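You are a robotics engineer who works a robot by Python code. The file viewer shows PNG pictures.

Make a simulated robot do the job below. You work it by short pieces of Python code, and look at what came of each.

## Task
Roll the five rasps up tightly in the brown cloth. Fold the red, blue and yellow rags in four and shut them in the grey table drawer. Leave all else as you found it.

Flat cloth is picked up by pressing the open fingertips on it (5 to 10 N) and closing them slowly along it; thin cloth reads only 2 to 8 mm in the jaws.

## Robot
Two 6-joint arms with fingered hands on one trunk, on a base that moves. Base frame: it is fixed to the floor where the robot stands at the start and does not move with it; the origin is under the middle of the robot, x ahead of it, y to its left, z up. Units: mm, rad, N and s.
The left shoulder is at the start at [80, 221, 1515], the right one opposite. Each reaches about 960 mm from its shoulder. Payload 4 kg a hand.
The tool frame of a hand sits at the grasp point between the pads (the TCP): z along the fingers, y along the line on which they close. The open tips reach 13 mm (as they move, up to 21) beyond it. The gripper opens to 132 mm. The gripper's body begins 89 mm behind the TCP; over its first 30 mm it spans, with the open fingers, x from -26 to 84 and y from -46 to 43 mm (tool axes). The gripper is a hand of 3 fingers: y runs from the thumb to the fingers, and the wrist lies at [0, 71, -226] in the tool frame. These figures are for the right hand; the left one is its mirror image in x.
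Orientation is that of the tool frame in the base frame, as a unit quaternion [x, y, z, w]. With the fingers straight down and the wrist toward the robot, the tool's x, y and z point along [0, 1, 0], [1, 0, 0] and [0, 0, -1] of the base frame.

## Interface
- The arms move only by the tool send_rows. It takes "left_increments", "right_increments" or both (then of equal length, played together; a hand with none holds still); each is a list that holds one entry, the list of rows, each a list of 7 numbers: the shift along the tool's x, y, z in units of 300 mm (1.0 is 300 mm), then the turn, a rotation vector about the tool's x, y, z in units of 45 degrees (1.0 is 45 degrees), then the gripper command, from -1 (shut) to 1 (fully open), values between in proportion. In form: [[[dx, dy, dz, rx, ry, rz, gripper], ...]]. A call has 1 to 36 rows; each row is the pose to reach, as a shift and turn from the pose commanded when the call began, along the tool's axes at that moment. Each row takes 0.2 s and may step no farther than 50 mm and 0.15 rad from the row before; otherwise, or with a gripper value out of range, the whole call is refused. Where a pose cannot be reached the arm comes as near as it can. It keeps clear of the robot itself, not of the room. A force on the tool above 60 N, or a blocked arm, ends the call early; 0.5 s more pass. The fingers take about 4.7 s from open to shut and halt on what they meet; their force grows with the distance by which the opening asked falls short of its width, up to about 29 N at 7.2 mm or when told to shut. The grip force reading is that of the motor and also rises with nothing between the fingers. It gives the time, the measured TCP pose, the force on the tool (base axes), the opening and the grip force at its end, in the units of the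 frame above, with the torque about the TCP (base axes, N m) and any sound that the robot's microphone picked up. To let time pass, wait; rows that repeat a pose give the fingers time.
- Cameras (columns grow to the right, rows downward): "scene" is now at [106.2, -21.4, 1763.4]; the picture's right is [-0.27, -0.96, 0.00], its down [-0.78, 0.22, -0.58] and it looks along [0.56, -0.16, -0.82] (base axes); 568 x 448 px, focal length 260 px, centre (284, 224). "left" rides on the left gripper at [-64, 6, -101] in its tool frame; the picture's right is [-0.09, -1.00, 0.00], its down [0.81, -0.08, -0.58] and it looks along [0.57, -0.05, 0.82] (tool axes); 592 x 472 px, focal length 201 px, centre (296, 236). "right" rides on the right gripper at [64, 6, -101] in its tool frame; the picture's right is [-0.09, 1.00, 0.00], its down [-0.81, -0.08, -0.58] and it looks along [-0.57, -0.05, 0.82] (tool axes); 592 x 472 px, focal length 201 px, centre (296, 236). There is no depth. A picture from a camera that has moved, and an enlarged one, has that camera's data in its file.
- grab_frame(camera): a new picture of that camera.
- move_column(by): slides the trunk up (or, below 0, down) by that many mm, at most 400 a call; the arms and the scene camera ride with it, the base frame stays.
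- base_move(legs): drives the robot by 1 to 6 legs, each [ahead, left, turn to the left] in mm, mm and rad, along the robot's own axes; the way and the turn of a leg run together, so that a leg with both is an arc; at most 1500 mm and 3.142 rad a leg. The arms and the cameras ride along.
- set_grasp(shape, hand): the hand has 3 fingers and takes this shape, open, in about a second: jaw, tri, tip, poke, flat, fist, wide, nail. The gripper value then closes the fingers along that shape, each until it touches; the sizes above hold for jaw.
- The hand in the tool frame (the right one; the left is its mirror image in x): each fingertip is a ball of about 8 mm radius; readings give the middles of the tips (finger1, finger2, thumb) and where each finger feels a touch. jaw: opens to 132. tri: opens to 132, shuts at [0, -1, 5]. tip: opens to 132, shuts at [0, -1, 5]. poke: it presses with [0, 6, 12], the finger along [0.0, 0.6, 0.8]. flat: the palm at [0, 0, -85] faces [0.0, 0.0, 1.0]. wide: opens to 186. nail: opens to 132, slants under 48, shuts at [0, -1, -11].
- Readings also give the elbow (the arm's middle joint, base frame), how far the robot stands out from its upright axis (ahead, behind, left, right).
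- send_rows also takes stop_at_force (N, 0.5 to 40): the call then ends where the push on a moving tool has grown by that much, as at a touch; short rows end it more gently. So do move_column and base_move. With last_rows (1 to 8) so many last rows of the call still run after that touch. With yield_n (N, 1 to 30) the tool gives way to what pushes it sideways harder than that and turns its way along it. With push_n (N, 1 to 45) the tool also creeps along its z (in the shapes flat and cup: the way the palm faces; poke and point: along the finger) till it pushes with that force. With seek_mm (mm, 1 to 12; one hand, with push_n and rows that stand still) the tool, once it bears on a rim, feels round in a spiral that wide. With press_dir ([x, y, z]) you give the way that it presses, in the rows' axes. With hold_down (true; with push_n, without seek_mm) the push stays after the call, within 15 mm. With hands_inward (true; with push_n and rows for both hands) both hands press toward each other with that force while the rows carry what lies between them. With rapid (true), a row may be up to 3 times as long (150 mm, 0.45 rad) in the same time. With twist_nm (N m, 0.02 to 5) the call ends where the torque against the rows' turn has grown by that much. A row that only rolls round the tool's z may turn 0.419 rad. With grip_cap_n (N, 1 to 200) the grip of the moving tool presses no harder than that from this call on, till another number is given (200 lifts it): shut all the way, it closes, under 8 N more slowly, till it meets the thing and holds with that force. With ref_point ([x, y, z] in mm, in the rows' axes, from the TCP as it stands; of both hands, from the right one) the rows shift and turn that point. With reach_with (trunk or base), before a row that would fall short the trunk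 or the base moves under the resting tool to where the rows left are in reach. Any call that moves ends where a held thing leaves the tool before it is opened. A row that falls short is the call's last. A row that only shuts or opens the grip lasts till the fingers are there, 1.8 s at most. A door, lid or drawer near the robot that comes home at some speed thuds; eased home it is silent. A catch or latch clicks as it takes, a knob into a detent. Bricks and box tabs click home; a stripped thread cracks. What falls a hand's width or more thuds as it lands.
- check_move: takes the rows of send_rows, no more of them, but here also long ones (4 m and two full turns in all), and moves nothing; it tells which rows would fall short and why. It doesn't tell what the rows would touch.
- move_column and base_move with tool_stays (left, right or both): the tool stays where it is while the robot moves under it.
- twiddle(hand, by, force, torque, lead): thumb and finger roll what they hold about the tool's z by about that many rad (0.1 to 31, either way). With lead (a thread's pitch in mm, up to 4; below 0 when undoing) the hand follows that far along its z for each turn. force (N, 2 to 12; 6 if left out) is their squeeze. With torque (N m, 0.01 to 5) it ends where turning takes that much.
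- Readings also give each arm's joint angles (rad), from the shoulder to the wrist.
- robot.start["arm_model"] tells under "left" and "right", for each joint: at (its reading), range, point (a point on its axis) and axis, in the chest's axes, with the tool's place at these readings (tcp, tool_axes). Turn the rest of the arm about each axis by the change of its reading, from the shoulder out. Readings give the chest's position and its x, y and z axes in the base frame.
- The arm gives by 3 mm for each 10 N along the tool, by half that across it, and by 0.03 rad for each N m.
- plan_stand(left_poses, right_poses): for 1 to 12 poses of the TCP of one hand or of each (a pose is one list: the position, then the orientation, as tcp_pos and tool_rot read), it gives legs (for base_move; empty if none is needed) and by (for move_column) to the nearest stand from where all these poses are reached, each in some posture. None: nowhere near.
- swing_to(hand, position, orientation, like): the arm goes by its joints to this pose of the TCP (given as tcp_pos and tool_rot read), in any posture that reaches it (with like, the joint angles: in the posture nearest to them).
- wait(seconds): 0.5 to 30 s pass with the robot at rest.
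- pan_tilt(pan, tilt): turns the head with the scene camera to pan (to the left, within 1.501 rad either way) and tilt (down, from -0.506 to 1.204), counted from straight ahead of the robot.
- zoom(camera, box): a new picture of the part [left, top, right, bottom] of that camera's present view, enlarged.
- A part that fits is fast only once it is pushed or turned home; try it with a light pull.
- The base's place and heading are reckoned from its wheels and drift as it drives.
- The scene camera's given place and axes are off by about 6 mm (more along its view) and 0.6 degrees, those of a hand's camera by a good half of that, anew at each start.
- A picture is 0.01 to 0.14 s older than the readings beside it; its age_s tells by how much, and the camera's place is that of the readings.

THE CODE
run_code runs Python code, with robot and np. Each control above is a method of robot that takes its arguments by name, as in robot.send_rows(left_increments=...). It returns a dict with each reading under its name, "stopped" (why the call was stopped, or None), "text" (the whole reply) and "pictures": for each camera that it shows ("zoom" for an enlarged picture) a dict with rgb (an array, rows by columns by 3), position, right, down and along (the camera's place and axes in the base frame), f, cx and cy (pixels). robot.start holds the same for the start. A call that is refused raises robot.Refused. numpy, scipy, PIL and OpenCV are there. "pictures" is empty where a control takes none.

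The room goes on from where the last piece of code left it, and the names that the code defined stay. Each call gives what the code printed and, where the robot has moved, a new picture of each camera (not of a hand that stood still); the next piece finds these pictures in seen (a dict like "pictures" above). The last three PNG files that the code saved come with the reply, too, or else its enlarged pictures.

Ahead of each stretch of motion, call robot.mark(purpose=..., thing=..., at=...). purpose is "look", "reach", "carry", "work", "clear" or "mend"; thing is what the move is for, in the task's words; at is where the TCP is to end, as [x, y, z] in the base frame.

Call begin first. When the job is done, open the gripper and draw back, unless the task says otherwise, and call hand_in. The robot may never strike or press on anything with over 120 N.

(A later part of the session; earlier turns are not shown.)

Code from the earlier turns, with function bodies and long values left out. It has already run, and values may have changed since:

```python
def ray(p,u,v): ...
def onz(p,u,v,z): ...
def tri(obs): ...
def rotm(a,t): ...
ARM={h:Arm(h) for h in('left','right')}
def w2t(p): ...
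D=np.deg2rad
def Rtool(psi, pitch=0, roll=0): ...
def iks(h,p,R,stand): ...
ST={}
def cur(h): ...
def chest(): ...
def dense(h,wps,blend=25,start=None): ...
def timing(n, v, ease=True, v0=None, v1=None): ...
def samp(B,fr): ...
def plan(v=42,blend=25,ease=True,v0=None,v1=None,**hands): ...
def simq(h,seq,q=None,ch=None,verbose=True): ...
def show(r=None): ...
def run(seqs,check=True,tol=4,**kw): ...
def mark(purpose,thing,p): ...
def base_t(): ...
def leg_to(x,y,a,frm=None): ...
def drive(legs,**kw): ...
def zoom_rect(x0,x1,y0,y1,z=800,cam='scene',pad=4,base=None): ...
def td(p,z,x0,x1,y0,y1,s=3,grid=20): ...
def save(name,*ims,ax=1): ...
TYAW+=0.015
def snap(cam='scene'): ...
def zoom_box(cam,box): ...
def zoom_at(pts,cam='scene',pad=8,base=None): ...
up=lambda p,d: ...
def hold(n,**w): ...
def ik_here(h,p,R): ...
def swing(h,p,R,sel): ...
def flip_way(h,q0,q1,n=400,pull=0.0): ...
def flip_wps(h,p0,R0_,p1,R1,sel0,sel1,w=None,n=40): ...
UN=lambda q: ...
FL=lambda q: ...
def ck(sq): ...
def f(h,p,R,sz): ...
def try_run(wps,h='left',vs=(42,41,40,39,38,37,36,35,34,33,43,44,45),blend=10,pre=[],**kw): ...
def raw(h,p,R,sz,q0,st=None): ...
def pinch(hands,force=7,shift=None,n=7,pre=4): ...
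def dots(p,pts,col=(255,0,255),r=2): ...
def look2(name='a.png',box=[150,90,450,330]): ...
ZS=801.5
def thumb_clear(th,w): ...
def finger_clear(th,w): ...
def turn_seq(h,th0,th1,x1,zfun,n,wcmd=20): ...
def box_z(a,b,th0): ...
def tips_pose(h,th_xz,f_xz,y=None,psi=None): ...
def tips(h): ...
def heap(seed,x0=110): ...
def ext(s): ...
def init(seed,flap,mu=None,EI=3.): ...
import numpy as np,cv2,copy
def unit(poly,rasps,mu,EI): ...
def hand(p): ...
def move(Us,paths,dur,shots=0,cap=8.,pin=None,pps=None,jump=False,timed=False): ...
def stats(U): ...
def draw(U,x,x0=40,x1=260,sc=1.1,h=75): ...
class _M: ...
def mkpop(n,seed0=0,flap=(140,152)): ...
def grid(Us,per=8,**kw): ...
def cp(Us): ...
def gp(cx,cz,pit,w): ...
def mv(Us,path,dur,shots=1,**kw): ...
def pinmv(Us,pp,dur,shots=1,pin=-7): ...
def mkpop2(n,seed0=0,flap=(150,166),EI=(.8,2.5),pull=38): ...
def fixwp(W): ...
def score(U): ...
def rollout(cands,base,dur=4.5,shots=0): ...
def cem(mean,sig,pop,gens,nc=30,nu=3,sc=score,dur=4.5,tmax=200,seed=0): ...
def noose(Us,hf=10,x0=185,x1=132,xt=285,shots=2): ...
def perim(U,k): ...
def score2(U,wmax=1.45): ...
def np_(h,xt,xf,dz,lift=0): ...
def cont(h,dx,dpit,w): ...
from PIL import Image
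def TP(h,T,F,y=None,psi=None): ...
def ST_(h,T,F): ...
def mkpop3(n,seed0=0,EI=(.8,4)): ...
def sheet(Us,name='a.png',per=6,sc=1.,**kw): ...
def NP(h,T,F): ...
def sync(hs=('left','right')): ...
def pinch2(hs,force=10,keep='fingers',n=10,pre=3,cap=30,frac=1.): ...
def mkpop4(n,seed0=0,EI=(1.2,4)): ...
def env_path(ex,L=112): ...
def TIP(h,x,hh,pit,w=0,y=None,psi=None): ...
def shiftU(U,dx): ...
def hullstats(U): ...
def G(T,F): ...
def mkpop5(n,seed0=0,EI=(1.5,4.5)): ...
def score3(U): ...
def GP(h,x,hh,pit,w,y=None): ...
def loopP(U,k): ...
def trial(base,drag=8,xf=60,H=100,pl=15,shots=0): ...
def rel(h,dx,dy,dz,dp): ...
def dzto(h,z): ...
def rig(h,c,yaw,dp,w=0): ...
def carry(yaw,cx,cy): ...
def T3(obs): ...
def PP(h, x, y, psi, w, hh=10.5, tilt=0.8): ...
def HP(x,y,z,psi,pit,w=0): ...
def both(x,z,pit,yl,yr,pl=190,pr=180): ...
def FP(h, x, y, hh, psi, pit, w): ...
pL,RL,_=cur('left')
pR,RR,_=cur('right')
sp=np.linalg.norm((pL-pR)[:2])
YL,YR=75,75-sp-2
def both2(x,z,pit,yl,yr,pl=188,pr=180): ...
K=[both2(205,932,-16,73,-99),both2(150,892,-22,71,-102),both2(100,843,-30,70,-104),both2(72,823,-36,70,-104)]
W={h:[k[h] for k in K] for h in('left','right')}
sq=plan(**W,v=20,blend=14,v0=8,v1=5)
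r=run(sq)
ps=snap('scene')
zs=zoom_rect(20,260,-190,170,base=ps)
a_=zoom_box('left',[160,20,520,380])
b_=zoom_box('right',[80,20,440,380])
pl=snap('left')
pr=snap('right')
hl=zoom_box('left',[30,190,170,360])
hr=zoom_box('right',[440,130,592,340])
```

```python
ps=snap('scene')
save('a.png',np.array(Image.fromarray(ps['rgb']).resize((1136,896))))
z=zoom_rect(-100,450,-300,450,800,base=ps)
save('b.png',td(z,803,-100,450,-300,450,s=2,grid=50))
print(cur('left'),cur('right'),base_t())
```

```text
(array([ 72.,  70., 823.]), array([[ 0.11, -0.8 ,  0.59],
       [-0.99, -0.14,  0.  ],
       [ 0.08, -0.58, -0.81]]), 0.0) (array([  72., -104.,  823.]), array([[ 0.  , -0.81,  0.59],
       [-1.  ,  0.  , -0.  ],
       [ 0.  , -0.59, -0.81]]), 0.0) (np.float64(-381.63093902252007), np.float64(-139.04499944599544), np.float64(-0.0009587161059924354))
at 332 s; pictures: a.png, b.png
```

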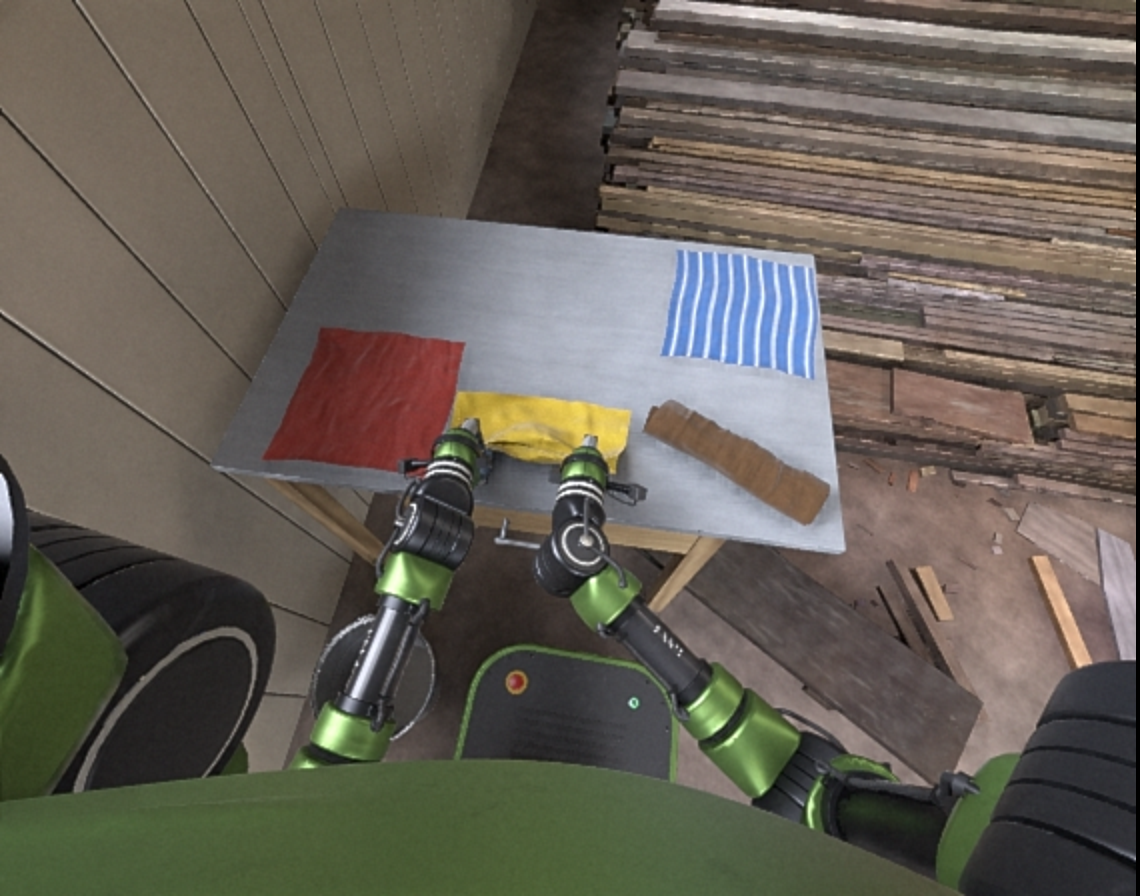

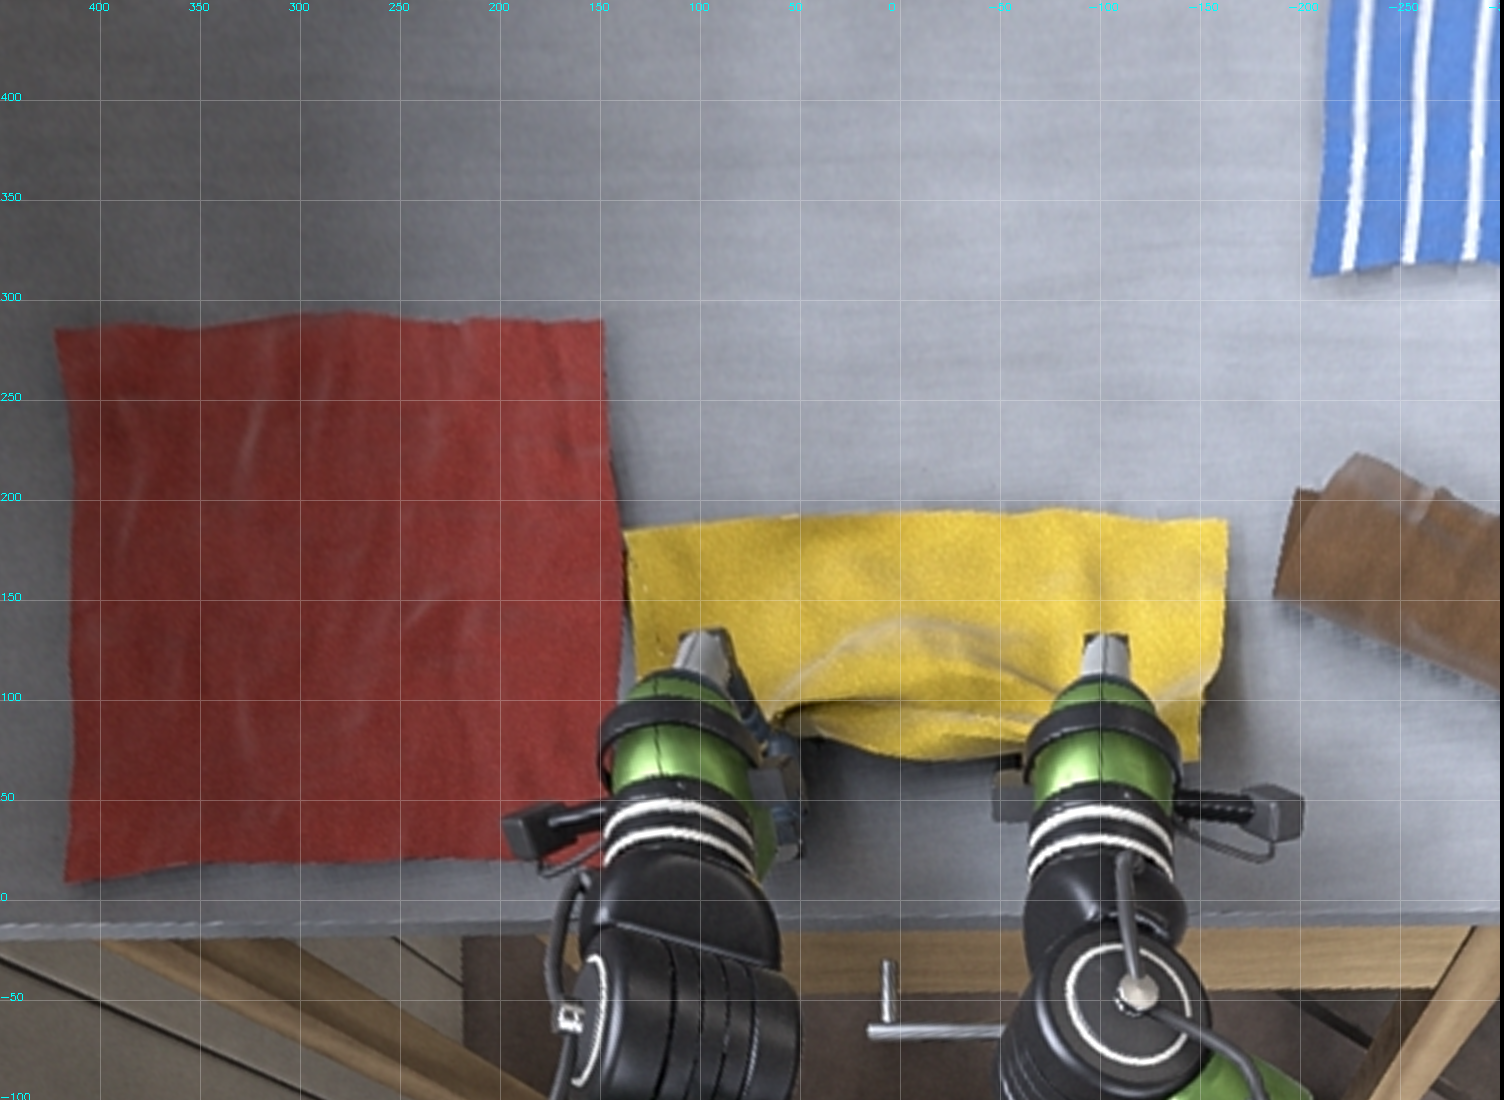

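```python
print(tri([(hl,178,78),(hr,291,425)]),tri([(hl,343,418),(hr,490,50)]))
zb=zoom_at([[-60,-150,690],[-60,50,690],[30,-150,780],[30,50,780]],base=ps)
save('a.png',hl['rgb'],hr['rgb']);save('b.png',zb['rgb'])
print(ST['stands out'] if 'stands out' in ST else [k for k in ST])
c,Rc=chest();print(w2t(c))
for h,psi in(('left',180),('right',180)):
    for pit in(-50,-30,-15):
        for x in(-48,-200,-250,-300):
            p,R,w=HP(x,-55,704,psi,pit,12)
            s=ik_here(h,p,R)
            print(h,pit,x,[np.round(q,2).tolist() for q in s][:3])
```

```text
(array([-41.7 ,  30.34, 720.59]), [np.float64(1.1654384722157625), np.float64(1.1654384722157733)]) (array([ -38.13, -129.3 ,  721.71]), [np.float64(2.01664001274456), np.float64(2.0166400127445967)])
[480.0, 290.0, 300.0, 320.0]
[-380.57 -137.72 1323.4 ]
left -50 -48 [[-1.31, -0.51, 1.63, -1.68, -1.34, -1.11], [-1.31, -0.51, 1.63, 1.46, 1.34, 2.03]]
left -50 -200 []
left -50 -250 [[0.7, -1.11, 1.53, 2.4, -1.25, 0.27]]
left -50 -300 [[0.57, -1.14, 1.45, 2.55, -1.31, 0.17]]
left -30 -48 [[-1.04, -0.55, 1.87, -1.31, -1.0, -1.5], [-1.04, -0.55, 1.87, 1.83, 1.0, 1.64]]
left -30 -200 []
left -30 -250 []
left -30 -300 []
left -15 -48 [[-0.82, -0.5, 1.97, -0.86, -0.91, -1.96], [-0.82, -0.5, 1.97, 2.28, 0.91, 1.18]]
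left -15 -200 [[-1.74, -0.63, 2.03, -0.94, -1.61, -1.33], [-1.74, -0.63, 2.03, 2.2, 1.61, 1.81]]
left -15 -250 []
left -15 -300 []
right -50 -48 [[-1.45, -0.11, 1.33, -1.61, -1.46, -1.22], [-1.45, -0.11, 1.33, 1.53, 1.46, 1.92]]
right -50 -200 []
right -50 -250 []
right -50 -300 []
right -30 -48 [[-1.31, -0.15, 1.59, -1.24, -1.28, -1.53], [-1.31, -0.15, 1.59, 1.9, 1.28, 1.61]]
right -30 -200 [[-1.8, -0.16, 1.6, -1.19, -1.74, -1.36], [-1.8, -0.16, 1.6, 1.95, 1.74, 1.78]]
right -30 -250 []
right -30 -300 []
right -15 -48 [[-1.17, -0.13, 1.69, -0.92, -1.24, -1.8], [-1.17, -0.13, 1.69, 2.22, 1.24, 1.35]]
right -15 -200 [[-1.65, -0.2, 1.75, -0.96, -1.62, -1.51], [-1.65, -0.2, 1.75, 2.18, 1.62, 1.63]]
right -15 -250 [[-1.81, -0.18, 1.73, -0.94, -1.75, -1.42], [-1.81, -0.18, 1.73, 2.2, 1.75, 1.72]]
right -15 -300 []
at 332 s; pictures: a.png, b.png
```

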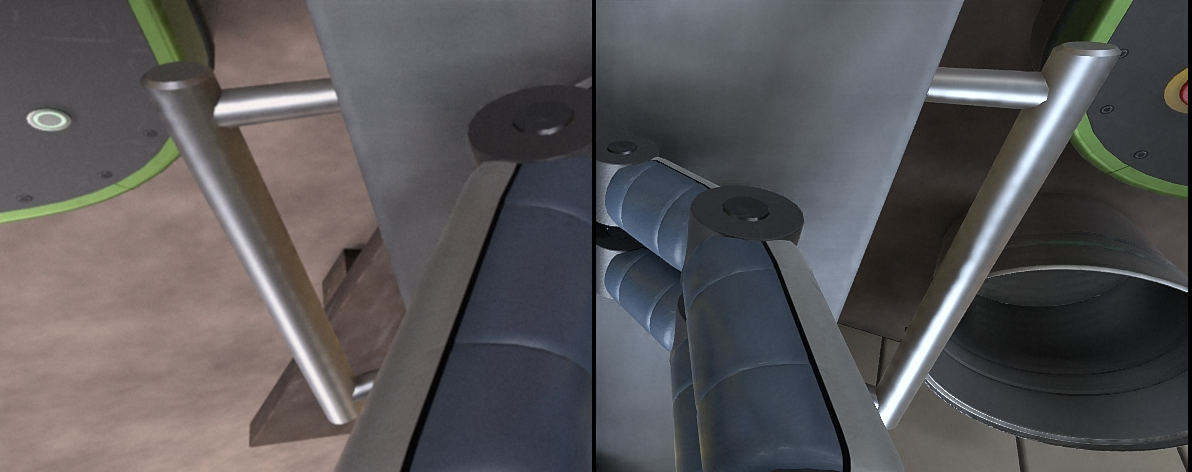

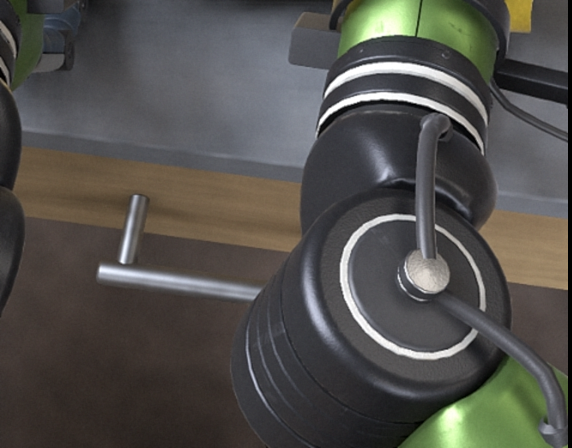

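```python
X,e=tri([(hl,178,78),(hr,288,425),(zb,100,273)]);print(X,e)
print('post foot',onz(zb,139,198,X[2]),'post head',onz(zb,127,268,X[2]))
xf=onz(zb,139,198,X[2])[0]
def onx(p,u,v,x):
    o,d=ray(p,u,v);return o+d*(x-o[0])/d[0]
print('front bottom',onx(zb,60,226,xf),onx(zb,540,284,xf),'top visible',onx(zb,60,161,xf))
print('bar dia', 70/ hl['f']*np.linalg.norm(hl['position']-X), 21/zb['f']*np.linalg.norm(zb['position']-X))
z1=zoom_at([[0,-400,640],[0,-150,640],[0,-400,800],[0,-150,800]],base=ps);z2=zoom_at([[0,450,640],[0,100,640],[0,450,800],[0,100,800]],base=ps)
save('a.png',z1['rgb'],z2['rgb'])
print([k for k in ST])
print(ARM['left'].__dict__.keys())
```

```text
[-41.73  30.64 720.51] [np.float64(1.2094096990084604), np.float64(0.5858740389993307), np.float64(1.022462226474612)]
post foot [ -4.46  20.08 720.51] post head [-38.59  18.67 720.51]
front bottom [ -4.46  67.07 658.79] [  -4.46 -172.96  678.56] top visible [ -4.46  52.79 756.71]
bar dia 25.799315720364262 9.934581240572184
['stopped', 'text', 'clock', 'left_tcp_pos', 'left_tool_rot', 'left_contact_force', 'left_ft_torque', 'left_grip_width', 'left_finger_force', 'left_shape', 'left_fingertips', 'left_joint angles', 'left_elbow', 'right_tcp_pos', 'right_tool_rot', 'right_contact_force', 'right_ft_torque', 'right_grip_width', 'right_finger_force', 'right_shape', 'right_fingertips', 'right_joint angles', 'right_elbow', 'trunk travel left (down, up)', 'robot x, y, heading', 'stands out', 'chest position', 'chest axes', 'head pan, tilt', 'arm_model', "left joints allow a turn about the tool's z of", "right joints allow a turn about the tool's z of", 'stops so far', 'stopped in leg 1', 'right hand out of reach, approached as far as the arm can', 'left_touch', 'left_mean force', 'right_mean force', 'right_touch',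 'stopped in row 6 (left hand)', 'stopped in row 8 (left hand)', 'stopped in row 9 (left hand)']
dict_keys(['h', 'at', 'rng', 'pt', 'ax', 'tcp', 'R'])
at 332 s; pictures: a.png
```

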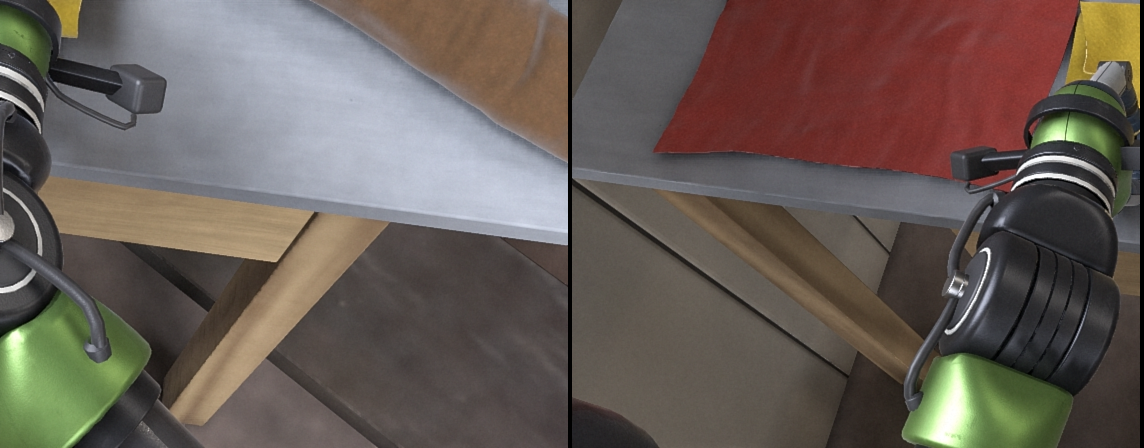

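```python
mark('clear','yellow rag',[15,-20,875])
W={}
for h in('left','right'):
    p,R,w=cur(h)
    W[h]=[(p+[0,0,3],R,10),(p+[-1,0,6],R,20),(p+[-2,0,10],R,32)]
sq={h:[W[h][0],W[h][0],W[h][1],W[h][1],W[h][2],W[h][2]] for h in W}
S2={}
for h in W:
    p,R,w=W[h][-1]
    B=dense(h,[(p+[-28,0,14],R,34),(p+[-58,0,44],R,36)],12,start=W[h][-1]);S2[h]=samp(B,timing(len(B),24))
n=min(len(s) for s in S2.values());assert len(S2['left'])==len(S2['right'])
sq={h:sq[h]+S2[h] for h in W}
r=run(sq);show(r)
ps=snap('scene');z=zoom_rect(0,260,-220,200,800,base=ps)
save('a.png',td(z,805,0,260,-220,200,s=3,grid=20))
look2('b.png',[100,60,500,380])
```

```text
left: rows 12 err 0.1 margins [1.69 0.44 0.16 2.23 1.55 0.53] maxdq 0.06 elbowz 981 qend [-0.18 -0.71  2.4  -0.64 -0.46 -2.4 ]
  right: rows 12 err 0.1 margins [0.75 0.91 0.44 1.69 0.78 1.  ] maxdq 0.05 elbowz 948 qend [-1.11 -0.24  2.12 -1.18 -1.23 -2.  ]
left: p [ 11.9  69.1 875.3] z [ 0.58  0.   -0.81] psi -170.0 w 34.0 gf 0.1 F [-1.1  0.9  1.3] dcmd [-0.1 -0.9 -1.7]
right: p [  12.  -104.5  875.3] z [ 0.59 -0.   -0.81] psi -179.9 w 34.4 gf 0.0 F [-0.2  0.9  1.1] dcmd [ 0.  -0.5 -1.7]
t 335.5 stopped None
   | left joints allow a turn about the tool's z of: [0.0, -2.094]
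   | right joints allow a turn about the tool's z of: [1.222, -0.698]
   | stops so far: 1
at 336 s; pictures: scene, right, left, a.png, b.png
```

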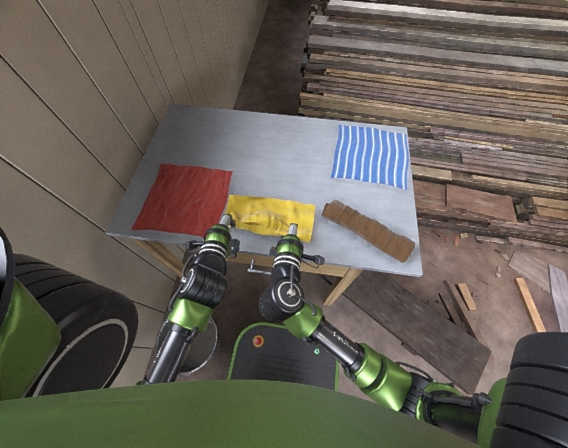

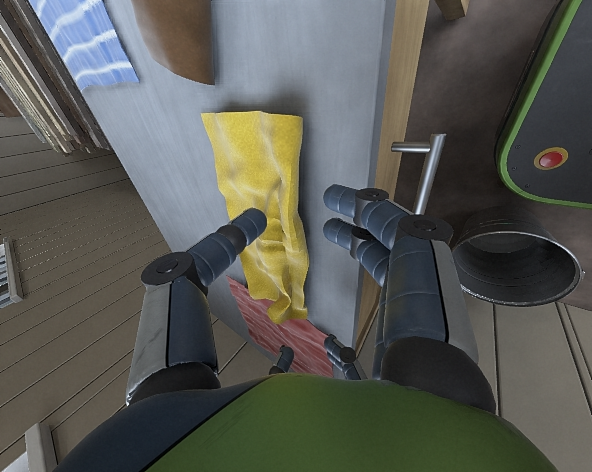

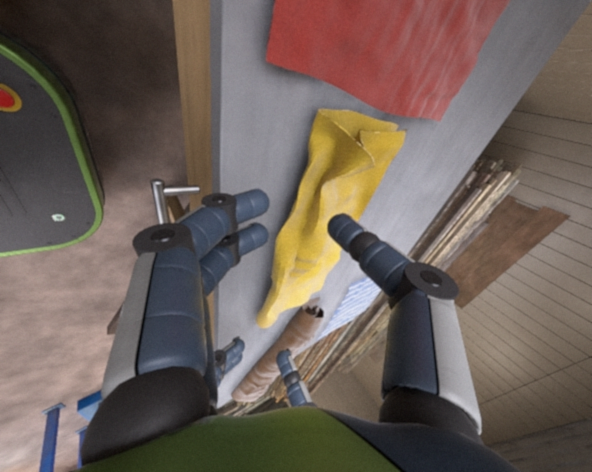

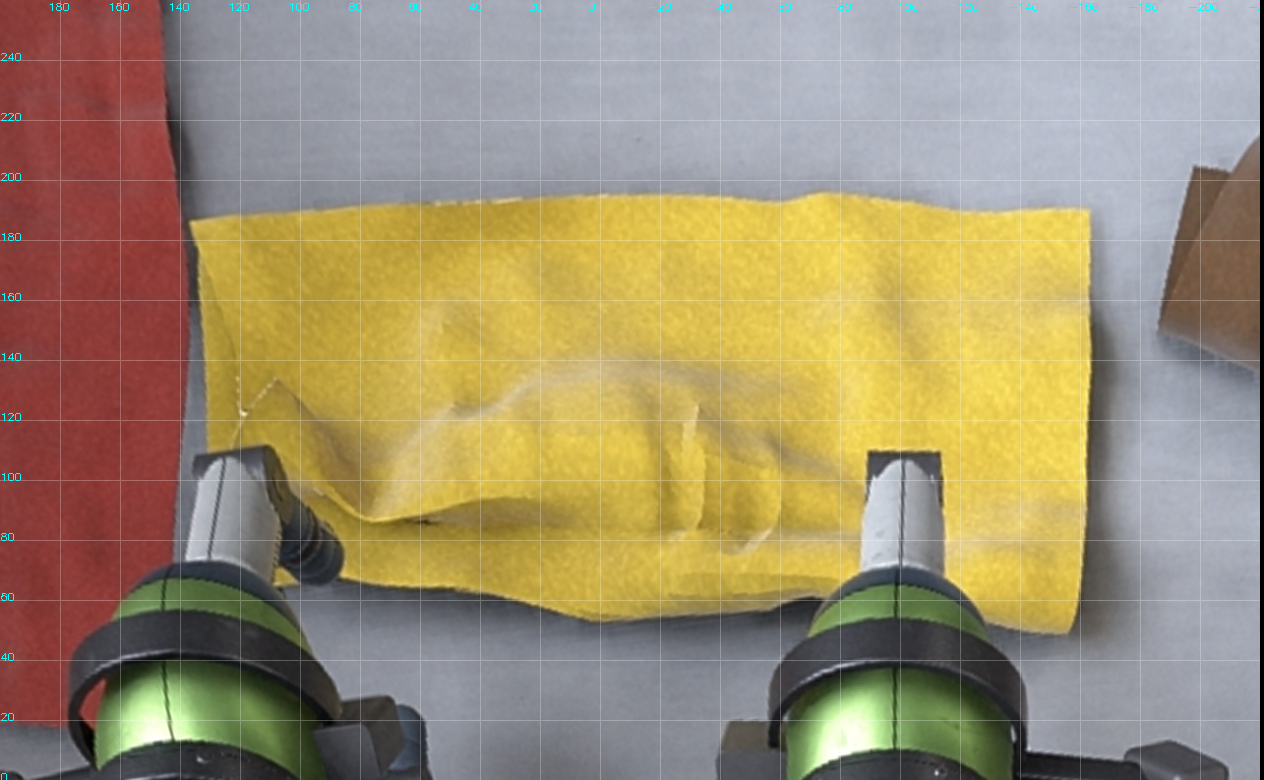

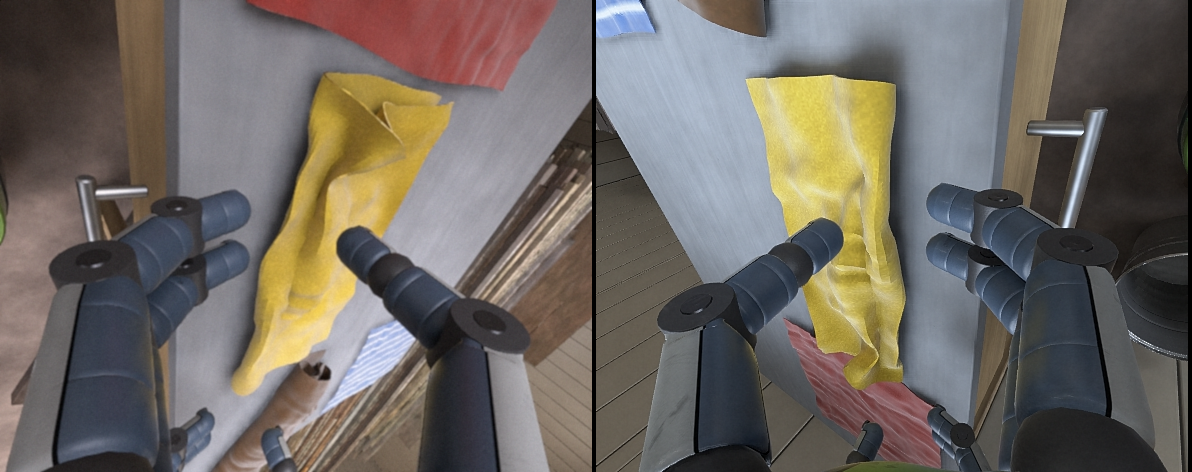

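```python
a=zoom_box('left',[280,90,430,230]);b=zoom_box('right',[200,220,360,340]);c_=zoom_box('left',[230,190,370,345]);d_=zoom_box('right',[180,90,330,230])
save('a.png',a['rgb'],b['rgb']);save('b.png',c_['rgb'],d_['rgb'])
zs=zoom_rect(40,210,20,160,810,base=ps);save('c.png',zs['rgb'])
ya,yb,yc,yd=a,b,c_,d_
```

```text
at 336 s; pictures: a.png, b.png, c.png
```

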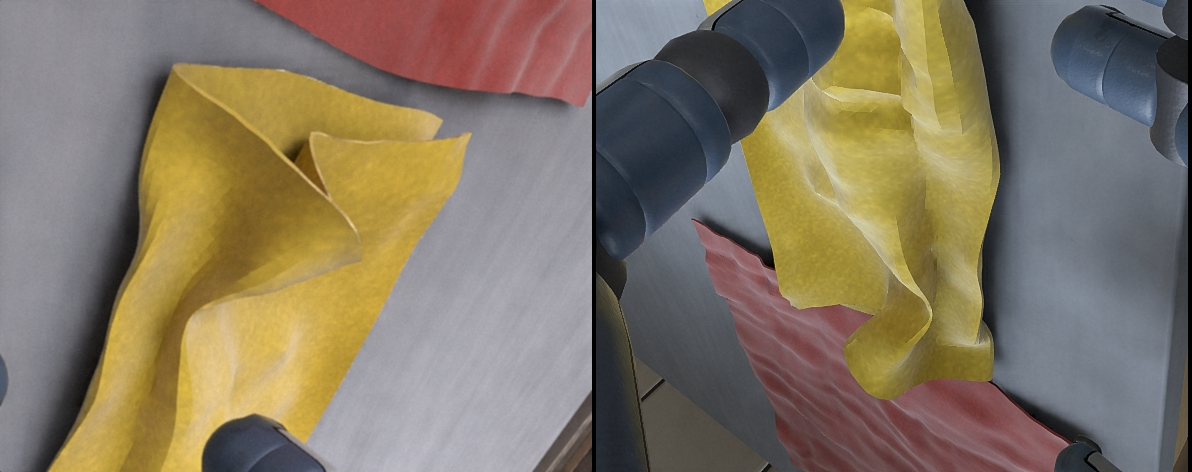

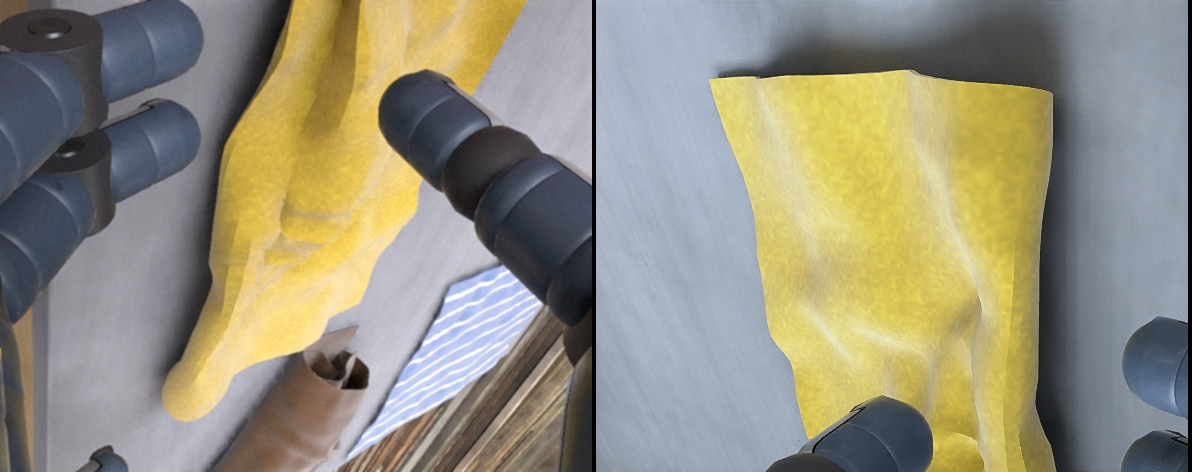

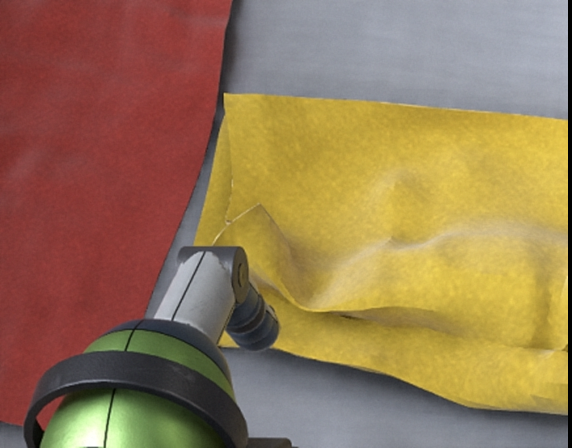

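```python
print('peak',tri([(ya,358,255),(zs,260,205)]),tri([(ya,358,255),(zs,260,205),(yb,275,395)]))
print('valley',tri([(ya,313,133),(zs,230,222)]))
print('topcorner',tri([(ya,468,133),(zs,226,95)]))
print('botcorner',onz(ya,441,120,803))
print('fold left',tri([(ya,175,65),(yb,394,378)]))
print('neck',tri([(ya,190,318),(zs,303,307)]), tri([(ya,190,318),(zs,303,307),(yb,333,315)]))
print('right loop',tri([(yc,185,418),(yd,420,85)]))
print('right corner',onz(yd,114,80,806))
```

```text
peak (array([112.08,  96.52, 844.85]), [np.float64(1.5489724658576294), np.float64(1.5489724658576391)]) (array([ 98.91,  97.61, 853.83]), [np.float64(2.81547999153324), np.float64(8.679586103663812), np.float64(7.453134476172515)])
valley (array([121.8 , 118.4 , 809.13]), [np.float64(1.7204026437082247), np.float64(1.720402643708228)])
topcorner (array([172.45, 129.09, 826.75]), [np.float64(1.0319860897812438), np.float64(1.0319860897813788)])
botcorner [197.28 131.09 803.  ]
fold left (array([ 66.98, 127.08, 807.58]), [np.float64(0.09675457714914734), np.float64(0.09675457714911105)])
neck (array([ 77.2 ,  72.45, 827.14]), [np.float64(0.4764230327734082), np.float64(0.4764230327733285)]) (array([ 78.8 ,  72.12, 825.57]), [np.float64(0.5129191451955932), np.float64(1.251353092792713), np.float64(0.8721914836402019)])
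right loop (array([  53.47, -157.93,  820.66]), [np.float64(2.845787972798173), np.float64(2.8457879727982167)])
right corner [ 187.5  -162.54  806.  ]
at 336 s; pictures: none, as the robot has not moved
```

```python
def TP(h,x,y,hh,psi,tilt,w):
    # thumb tip at (x,y,hh); tilt>0 lowers the thumb against the fingers
    R=Rtool(psi)@rotm([1,0,0],-D(tilt));p=np.array([x,y,ZS+hh])-R@np.array([0,-(w/2+9),4]);return p,R,w
for psi in(186,188,190,192):
    seq=[TP('left',168,102,11,psi,4.5,w) for w in range(10,106,12)]
    s=ik_here('left',seq[0][0],seq[0][1]);print(psi,[np.round(q,2) for q in s])
    simq('left',seq)
p,R,w=TP('left',168,102,11,190,4.5,10);print(p,[np.round(p+R@np.array(t),1) for t in([12,13,5],[-12,13,5],[0,-14,4])])
sq=plan(left=[(np.array([70,85,895.]),Rtool(190,-18),20),(p+[6,0,62],R,10),(p+[0,0,8],R,10)],v=40)
print(ck(sq));simq('left',sq['left'])
print(ST['left_joint angles'],ARM['left'].rng)
```

```text
186 []
  left: rows 8 err 26.5 margins [1.84 1.14 0.57 2.81 0.64 0.  ] maxdq 0.87 elbowz 948 qend [ 0.02 -0.01  1.99 -0.05 -1.37 -3.  ]
188 []
  left: rows 8 err 11.4 margins [1.84 1.15 0.57 2.78 0.64 0.  ] maxdq 0.87 elbowz 948 qend [ 0.01 -0.01  1.99 -0.08 -1.37 -3.  ]
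190 [array([ 0.02,  0.1 ,  1.86, -0.09, -1.35, -2.99])]
  left: rows 8 err 0.0 margins [1.85 1.15 0.58 2.76 0.63 0.01] maxdq 0.88 elbowz 948 qend [ 0.   -0.01  1.99 -0.1  -1.37 -2.98]
192 [array([ 0.01,  0.1 ,  1.86, -0.12, -1.35, -2.95])]
  left: rows 8 err 0.0 margins [1.85 1.15 0.58 2.73 0.63 0.05] maxdq 0.88 elbowz 948 qend [-0.01 -0.    1.99 -0.13 -1.38 -2.94]
[154.56  99.63 817.59] [array([143.5,  85.5, 813.6]), array([139.3, 109.1, 813.6]), array([168. , 102. , 812.5])]
every row is in reach
  left: rows 10 err 0.8 margins [1.72 0.49 0.14 2.38 0.52 0.  ] maxdq 0.24 elbowz 947 qend [ 0.02  0.1   1.88 -0.09 -1.37 -2.99]
[-0.192, -0.716, 0.0, 2.403, -0.658, -0.469, -2.381] [[-1.87  1.87]
 [-1.15  2.16]
 [ 0.03  2.57]
 [-2.86  2.86]
 [-2.01  2.01]
 [-3.    3.  ]]
at 336 s; pictures: scene
```

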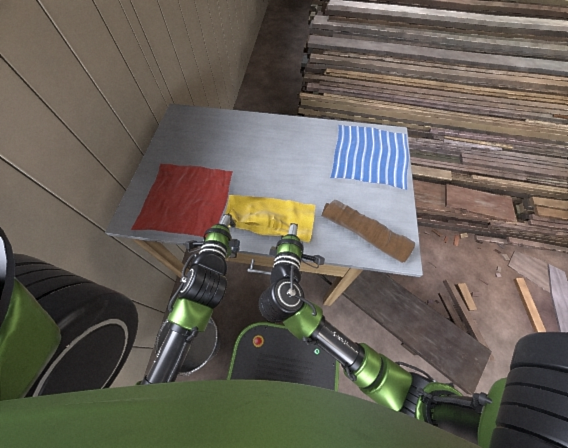

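```python
p,R,w=TP('left',168,108,11,192,4.5,10)
mark('reach','yellow rag',p)
sq=plan(left=[(np.array([70,88,900.]),Rtool(192,-18),20),(p+[8,0,66],R,10),(p+[0,0,6],R,10)],v=40)
r=run(sq);show(r);print(tips('left'))
pl=snap('left');save('a.png',np.array(Image.fromarray(pl['rgb']).resize((1184,944))))
```

```text
left: rows 10 err 0.1 margins [1.72 0.49 0.13 2.38 0.51 0.02] maxdq 0.25 elbowz 947 qend [ 0.03  0.1   1.87 -0.11 -1.36 -2.97]
left: p [154.8 104.9 821. ] z [-0.08 -0.02 -1.  ] psi -167.9 w 10.3 gf 0.1 F [ 0.5 -0.6  0.6] dcmd [ 0.1 -0.2 -2.6]
right: p [  12.8 -104.2  874.9] z [ 0.58 -0.   -0.81] psi -179.8 w 34.4 gf 0.0 F [-0.1  0.6  1.5] dcmd [ 0.8 -0.2 -2.1]
t 338.3 stopped None
   | left joints allow a turn about the tool's z of: [0.0, -1.396]
   | stops so far: 1
[[139.5 113.8 816.9]
 [144.3  90.2 817.1]
 [168.5 107.5 816.3]]
at 338 s; pictures: scene, left, a.png
```

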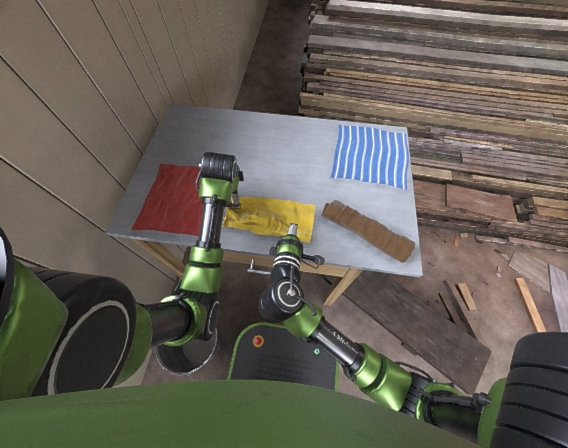

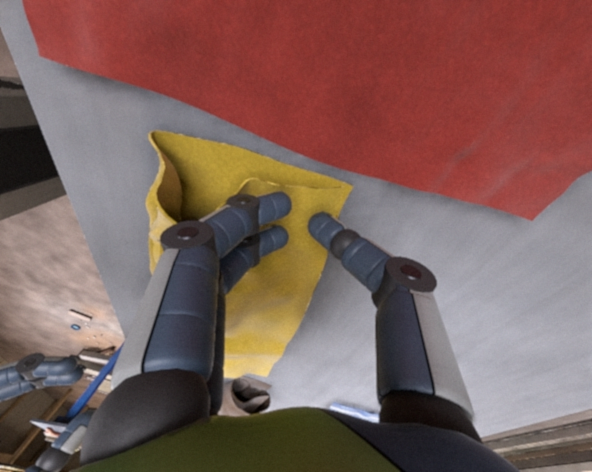

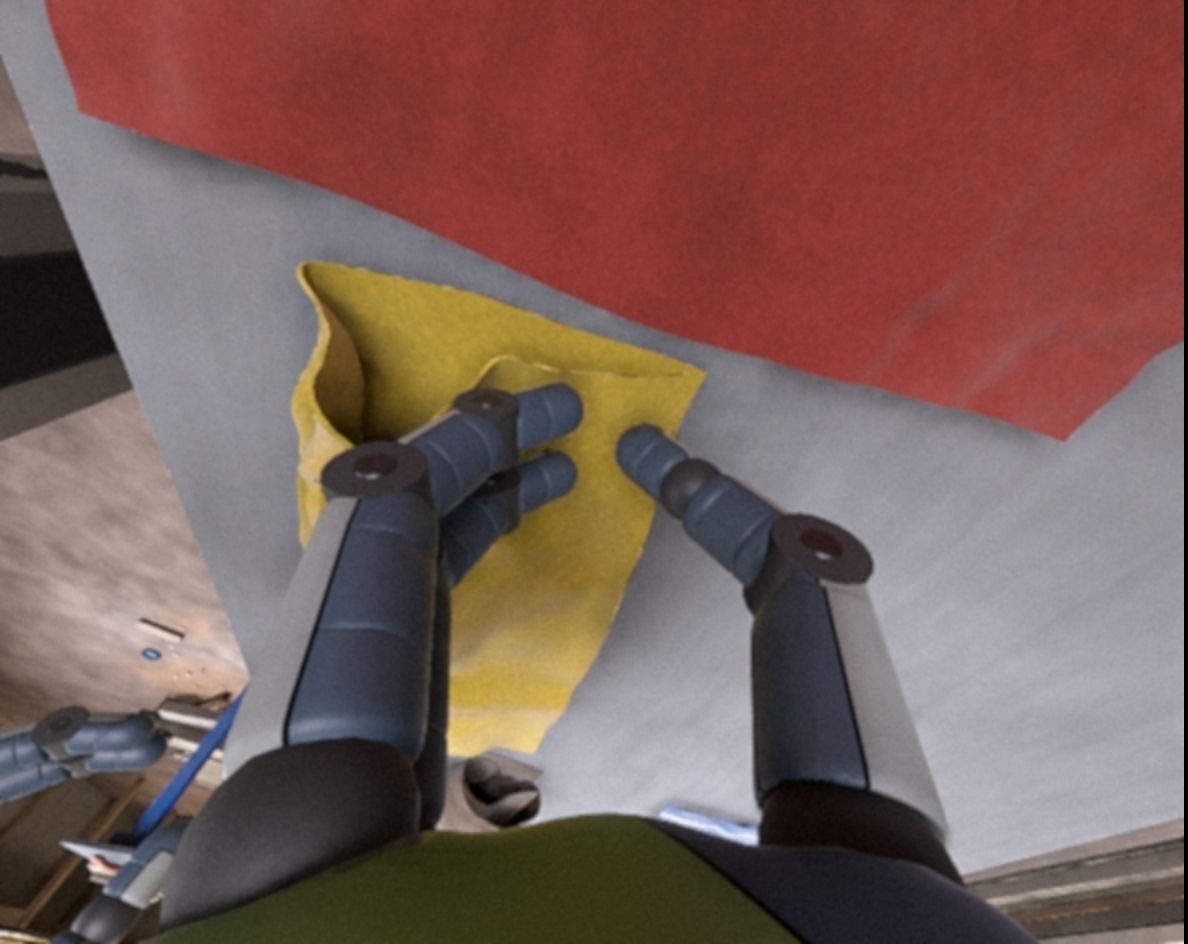

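```python
plc=pl
e=TP('left',168,108,10,192,4.5,104)
mark('work','yellow rag',e[0])
seq=[TP('left',168,108,12,192,4.5,10),TP('left',168,108,11,192,4.5,10),TP('left',168,108,11,192,4.5,10)]+[TP('left',168,108,11,192,4.0,w) for w in np.linspace(15,104,17)]
r=run({'left':seq},push_n=6);sync(['left']);show(r);print(tips('left'))
pl=snap('left');pr=snap('right');save('a.png',zoom_box('left',[80,60,400,380])['rgb'],zoom_box('right',[170,150,400,350])['rgb'])
```

```text
left: rows 20 err 0.0 margins [1.84 1.13 0.56 2.74 0.64 0.03] maxdq 0.01 elbowz 948 qend [ 0.   -0.02  2.01 -0.12 -1.37 -2.95]
left: p [110.   94.8 818.3] z [-0.06 -0.02 -1.  ] psi -167.9 w 106.2 gf 0.1 F [1.4 0.1 4. ] dcmd [0.2 0.  1.2]
right: p [  12.9 -104.2  874.9] z [ 0.58 -0.   -0.81] psi -179.8 w 34.4 gf 0.0 F [0.5 0.8 0.8] dcmd [ 0.9 -0.2 -2.1]
t 342.9 stopped None
   | left joints allow a turn about the tool's z of: [0.0, -1.396]
   | stops so far: 1
[[ 49.   94.1 817.6]
 [ 53.9  70.7 816.9]
 [174.2 108.3 810.4]]
at 343 s; pictures: scene, left, a.png
```

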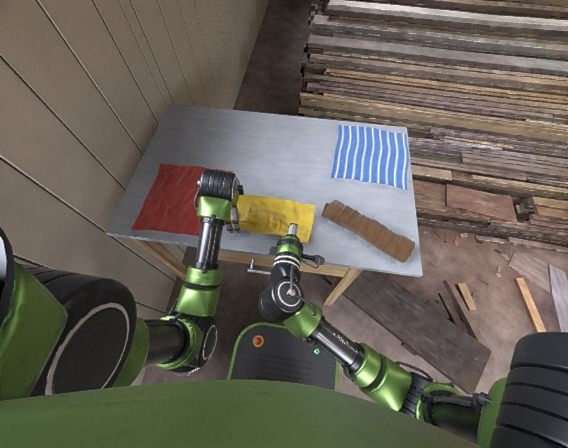

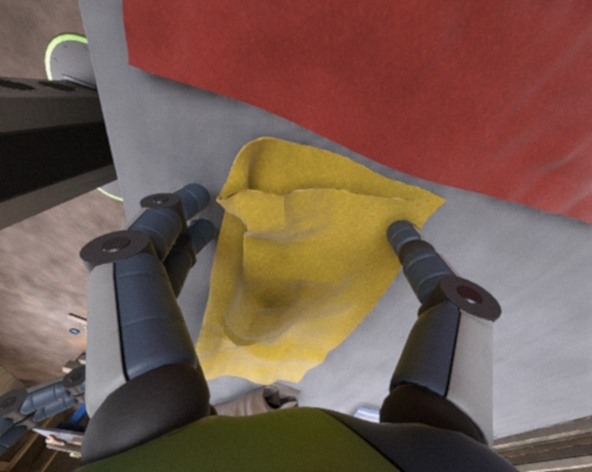

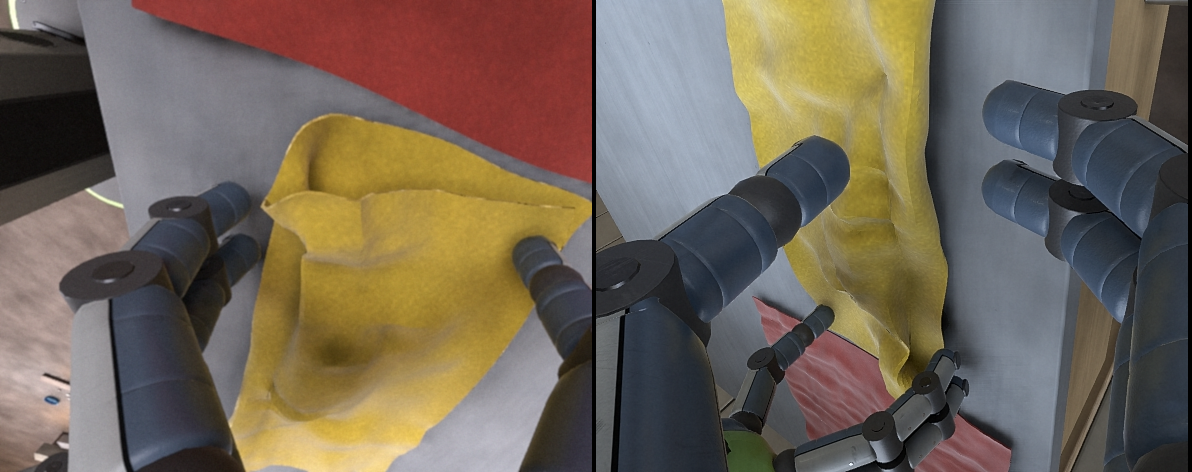

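```python
zc=zoom_box('left',[0,20,160,240]);save('a.png',zc['rgb'])
for uv in[(10,79),(90,90),(10,103),(95,108),(10,130),(100,122),(10,197),(105,170),(10,223),(110,184)]:
    o,d=ray(pl,*uv);az=np.degrees(np.arctan2(d[1],d[0]));t=(-139-o[1])/d[1]
    print(uv,round(az,2),np.round(o+d*t), np.round(o+d*(-199-o[1])/d[1]), np.round(o+d*(-79-o[1])/d[1]))
print(pl['position'])
```

```text
(10, 79) -165.09 [-1019.  -139.    16.] [-1244.  -199.  -166.] [-794.  -79.  198.]
(90, 90) -163.66 [-917. -139. -202.] [-1122.  -199.  -428.] [-712.  -79.   24.]
(10, 103) -161.35 [-784. -139.  232.] [-961. -199.   93.] [-606.  -79.  370.]
(95, 108) -159.78 [-710. -139.   24.] [-873. -199. -157.] [-547.  -79.  204.]
(10, 130) -157.14 [-608. -139.  393.] [-750. -199.  287.] [-466.  -79.  499.]
(100, 122) -156.6 [-590. -139.  150.] [-728. -199.   -5.] [-451.  -79.  305.]
(10, 197) -146.9 [-359. -139.  622.] [-451. -199.  562.] [-267.  -79.  682.]
(105, 170) -145.81 [-340. -139.  446.] [-429. -199.  350.] [-252.  -79.  541.]
(10, 223) -143.12 [-299. -139.  677.] [-379. -199.  628.] [-219.  -79.  726.]
(110, 184) -142.39 [-289. -139.  498.] [-367. -199.  413.] [-211.  -79.  583.]
[ 97.15 158.3  918.91]
at 343 s; pictures: a.png
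```

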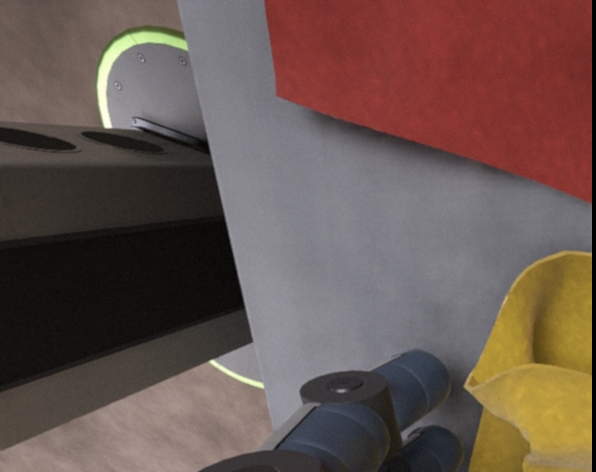

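```python
print('start',w2t([0,0,0]),np.degrees(TYAW))
save('a.png',td(pl,0,-1400,100,-900,600,s=.5,grid=100),td(snap('right'),0,-1400,100,-900,600,s=.5,grid=100))
for bx in(-520,-550,-580):
    for sz in(1323,):
        for x in(-39,-200,-290,-320,-340):
            pit=-52 if x>-100 else -42
            p,R,w=HP(x,-50,719,180,pit,10)
            print(bx,sz,x,[np.round(q,2).tolist() for q in iks('right',p,R,(bx,-138,sz,0))][:1])
```

```text
start [-857.95  148.87    0.  ] -6.1391070436578925
-520 1323 -39 [[-1.04, 0.02, 1.22, -1.8, -1.08, -1.17]]
-520 1323 -200 [[-1.45, -0.14, 1.51, -1.46, -1.42, -1.38]]
-520 1323 -290 [[-1.74, -0.14, 1.5, -1.4, -1.7, -1.34]]
-520 1323 -320 [[-1.83, -0.12, 1.49, -1.38, -1.79, -1.32]]
-520 1323 -340 []
-550 1323 -39 [[-0.97, 0.07, 1.16, -1.83, -1.02, -1.15]]
-550 1323 -200 [[-1.35, -0.13, 1.49, -1.47, -1.33, -1.39]]
-550 1323 -290 [[-1.64, -0.15, 1.51, -1.42, -1.61, -1.36]]
-550 1323 -320 [[-1.74, -0.14, 1.5, -1.4, -1.7, -1.34]]
-550 1323 -340 [[-1.8, -0.13, 1.49, -1.38, -1.76, -1.33]]
-580 1323 -39 [[-0.91, 0.12, 1.09, -1.87, -0.97, -1.11]]
-580 1323 -200 [[-1.26, -0.11, 1.47, -1.49, -1.24, -1.4]]
-580 1323 -290 [[-1.54, -0.15, 1.51, -1.44, -1.52, -1.37]]
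-580 1323 -320 [[-1.64, -0.15, 1.51, -1.42, -1.61, -1.36]]
-580 1323 -340 [[-1.71, -0.14, 1.51, -1.4, -1.67, -1.35]]
at 343 s; pictures: a.png
```

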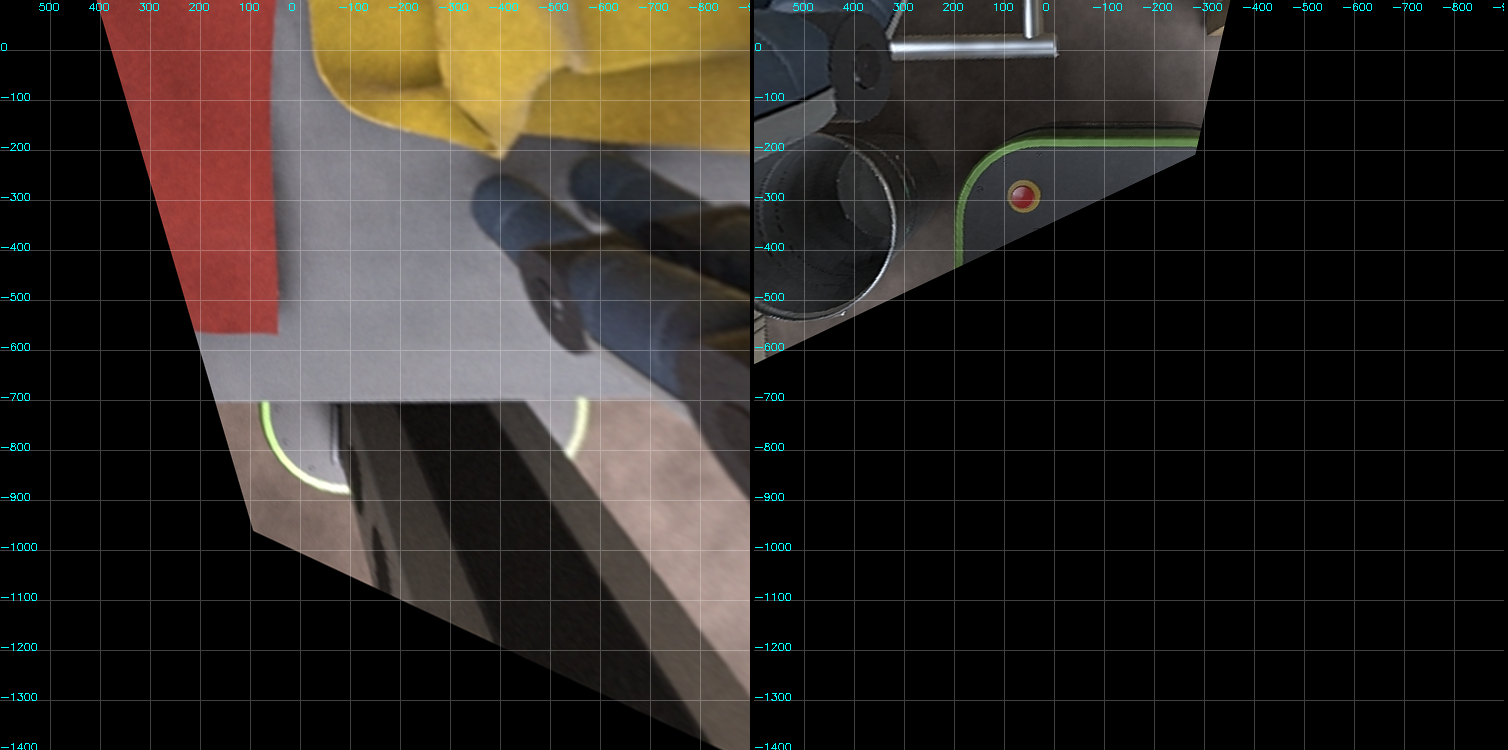

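```python
p,R,w=cur('left')
mark('clear','yellow rag',[135,85,915])
sq=plan(left=[(up(p,35),R,w),([135,85,915],Rtool(225),80)],v=40)
r=run(sq)
mark('reach','grey table drawer',[-165,-104,875])
r=drive([leg_to(-560,-138,0)])
ps=snap('scene');z=zoom_rect(0,260,-220,200,800,base=ps)
save('a.png',td(z,805,0,260,-220,200,s=3,grid=20))
```

```text
left: rows 8 err 0.0 margins [1.74 1.14 0.48 2.32 0.27 0.05] maxdq 0.11 elbowz 948 qend [-0.12  0.16  2.07 -0.54 -1.73 -2.46]
left: p [-52.7  88.6 914.9] z [-0.01 -0.   -1.  ] psi -134.5 w 79.2 gf 0.0 F [ 0.4 -0.1  0.4] dcmd [0. 0. 0.]
right: p [-173.  -101.5  874.6] z [ 0.58  0.   -0.81] psi -179.5 w 34.4 gf 0.1 F [-0.2  1.3  1.5] dcmd [0. 0. 0.]
t 348.4 stopped None
   | stops so far: 1
base [-567.69 -136.33    0.01]
at 348 s; pictures: scene, right, left, a.png
```

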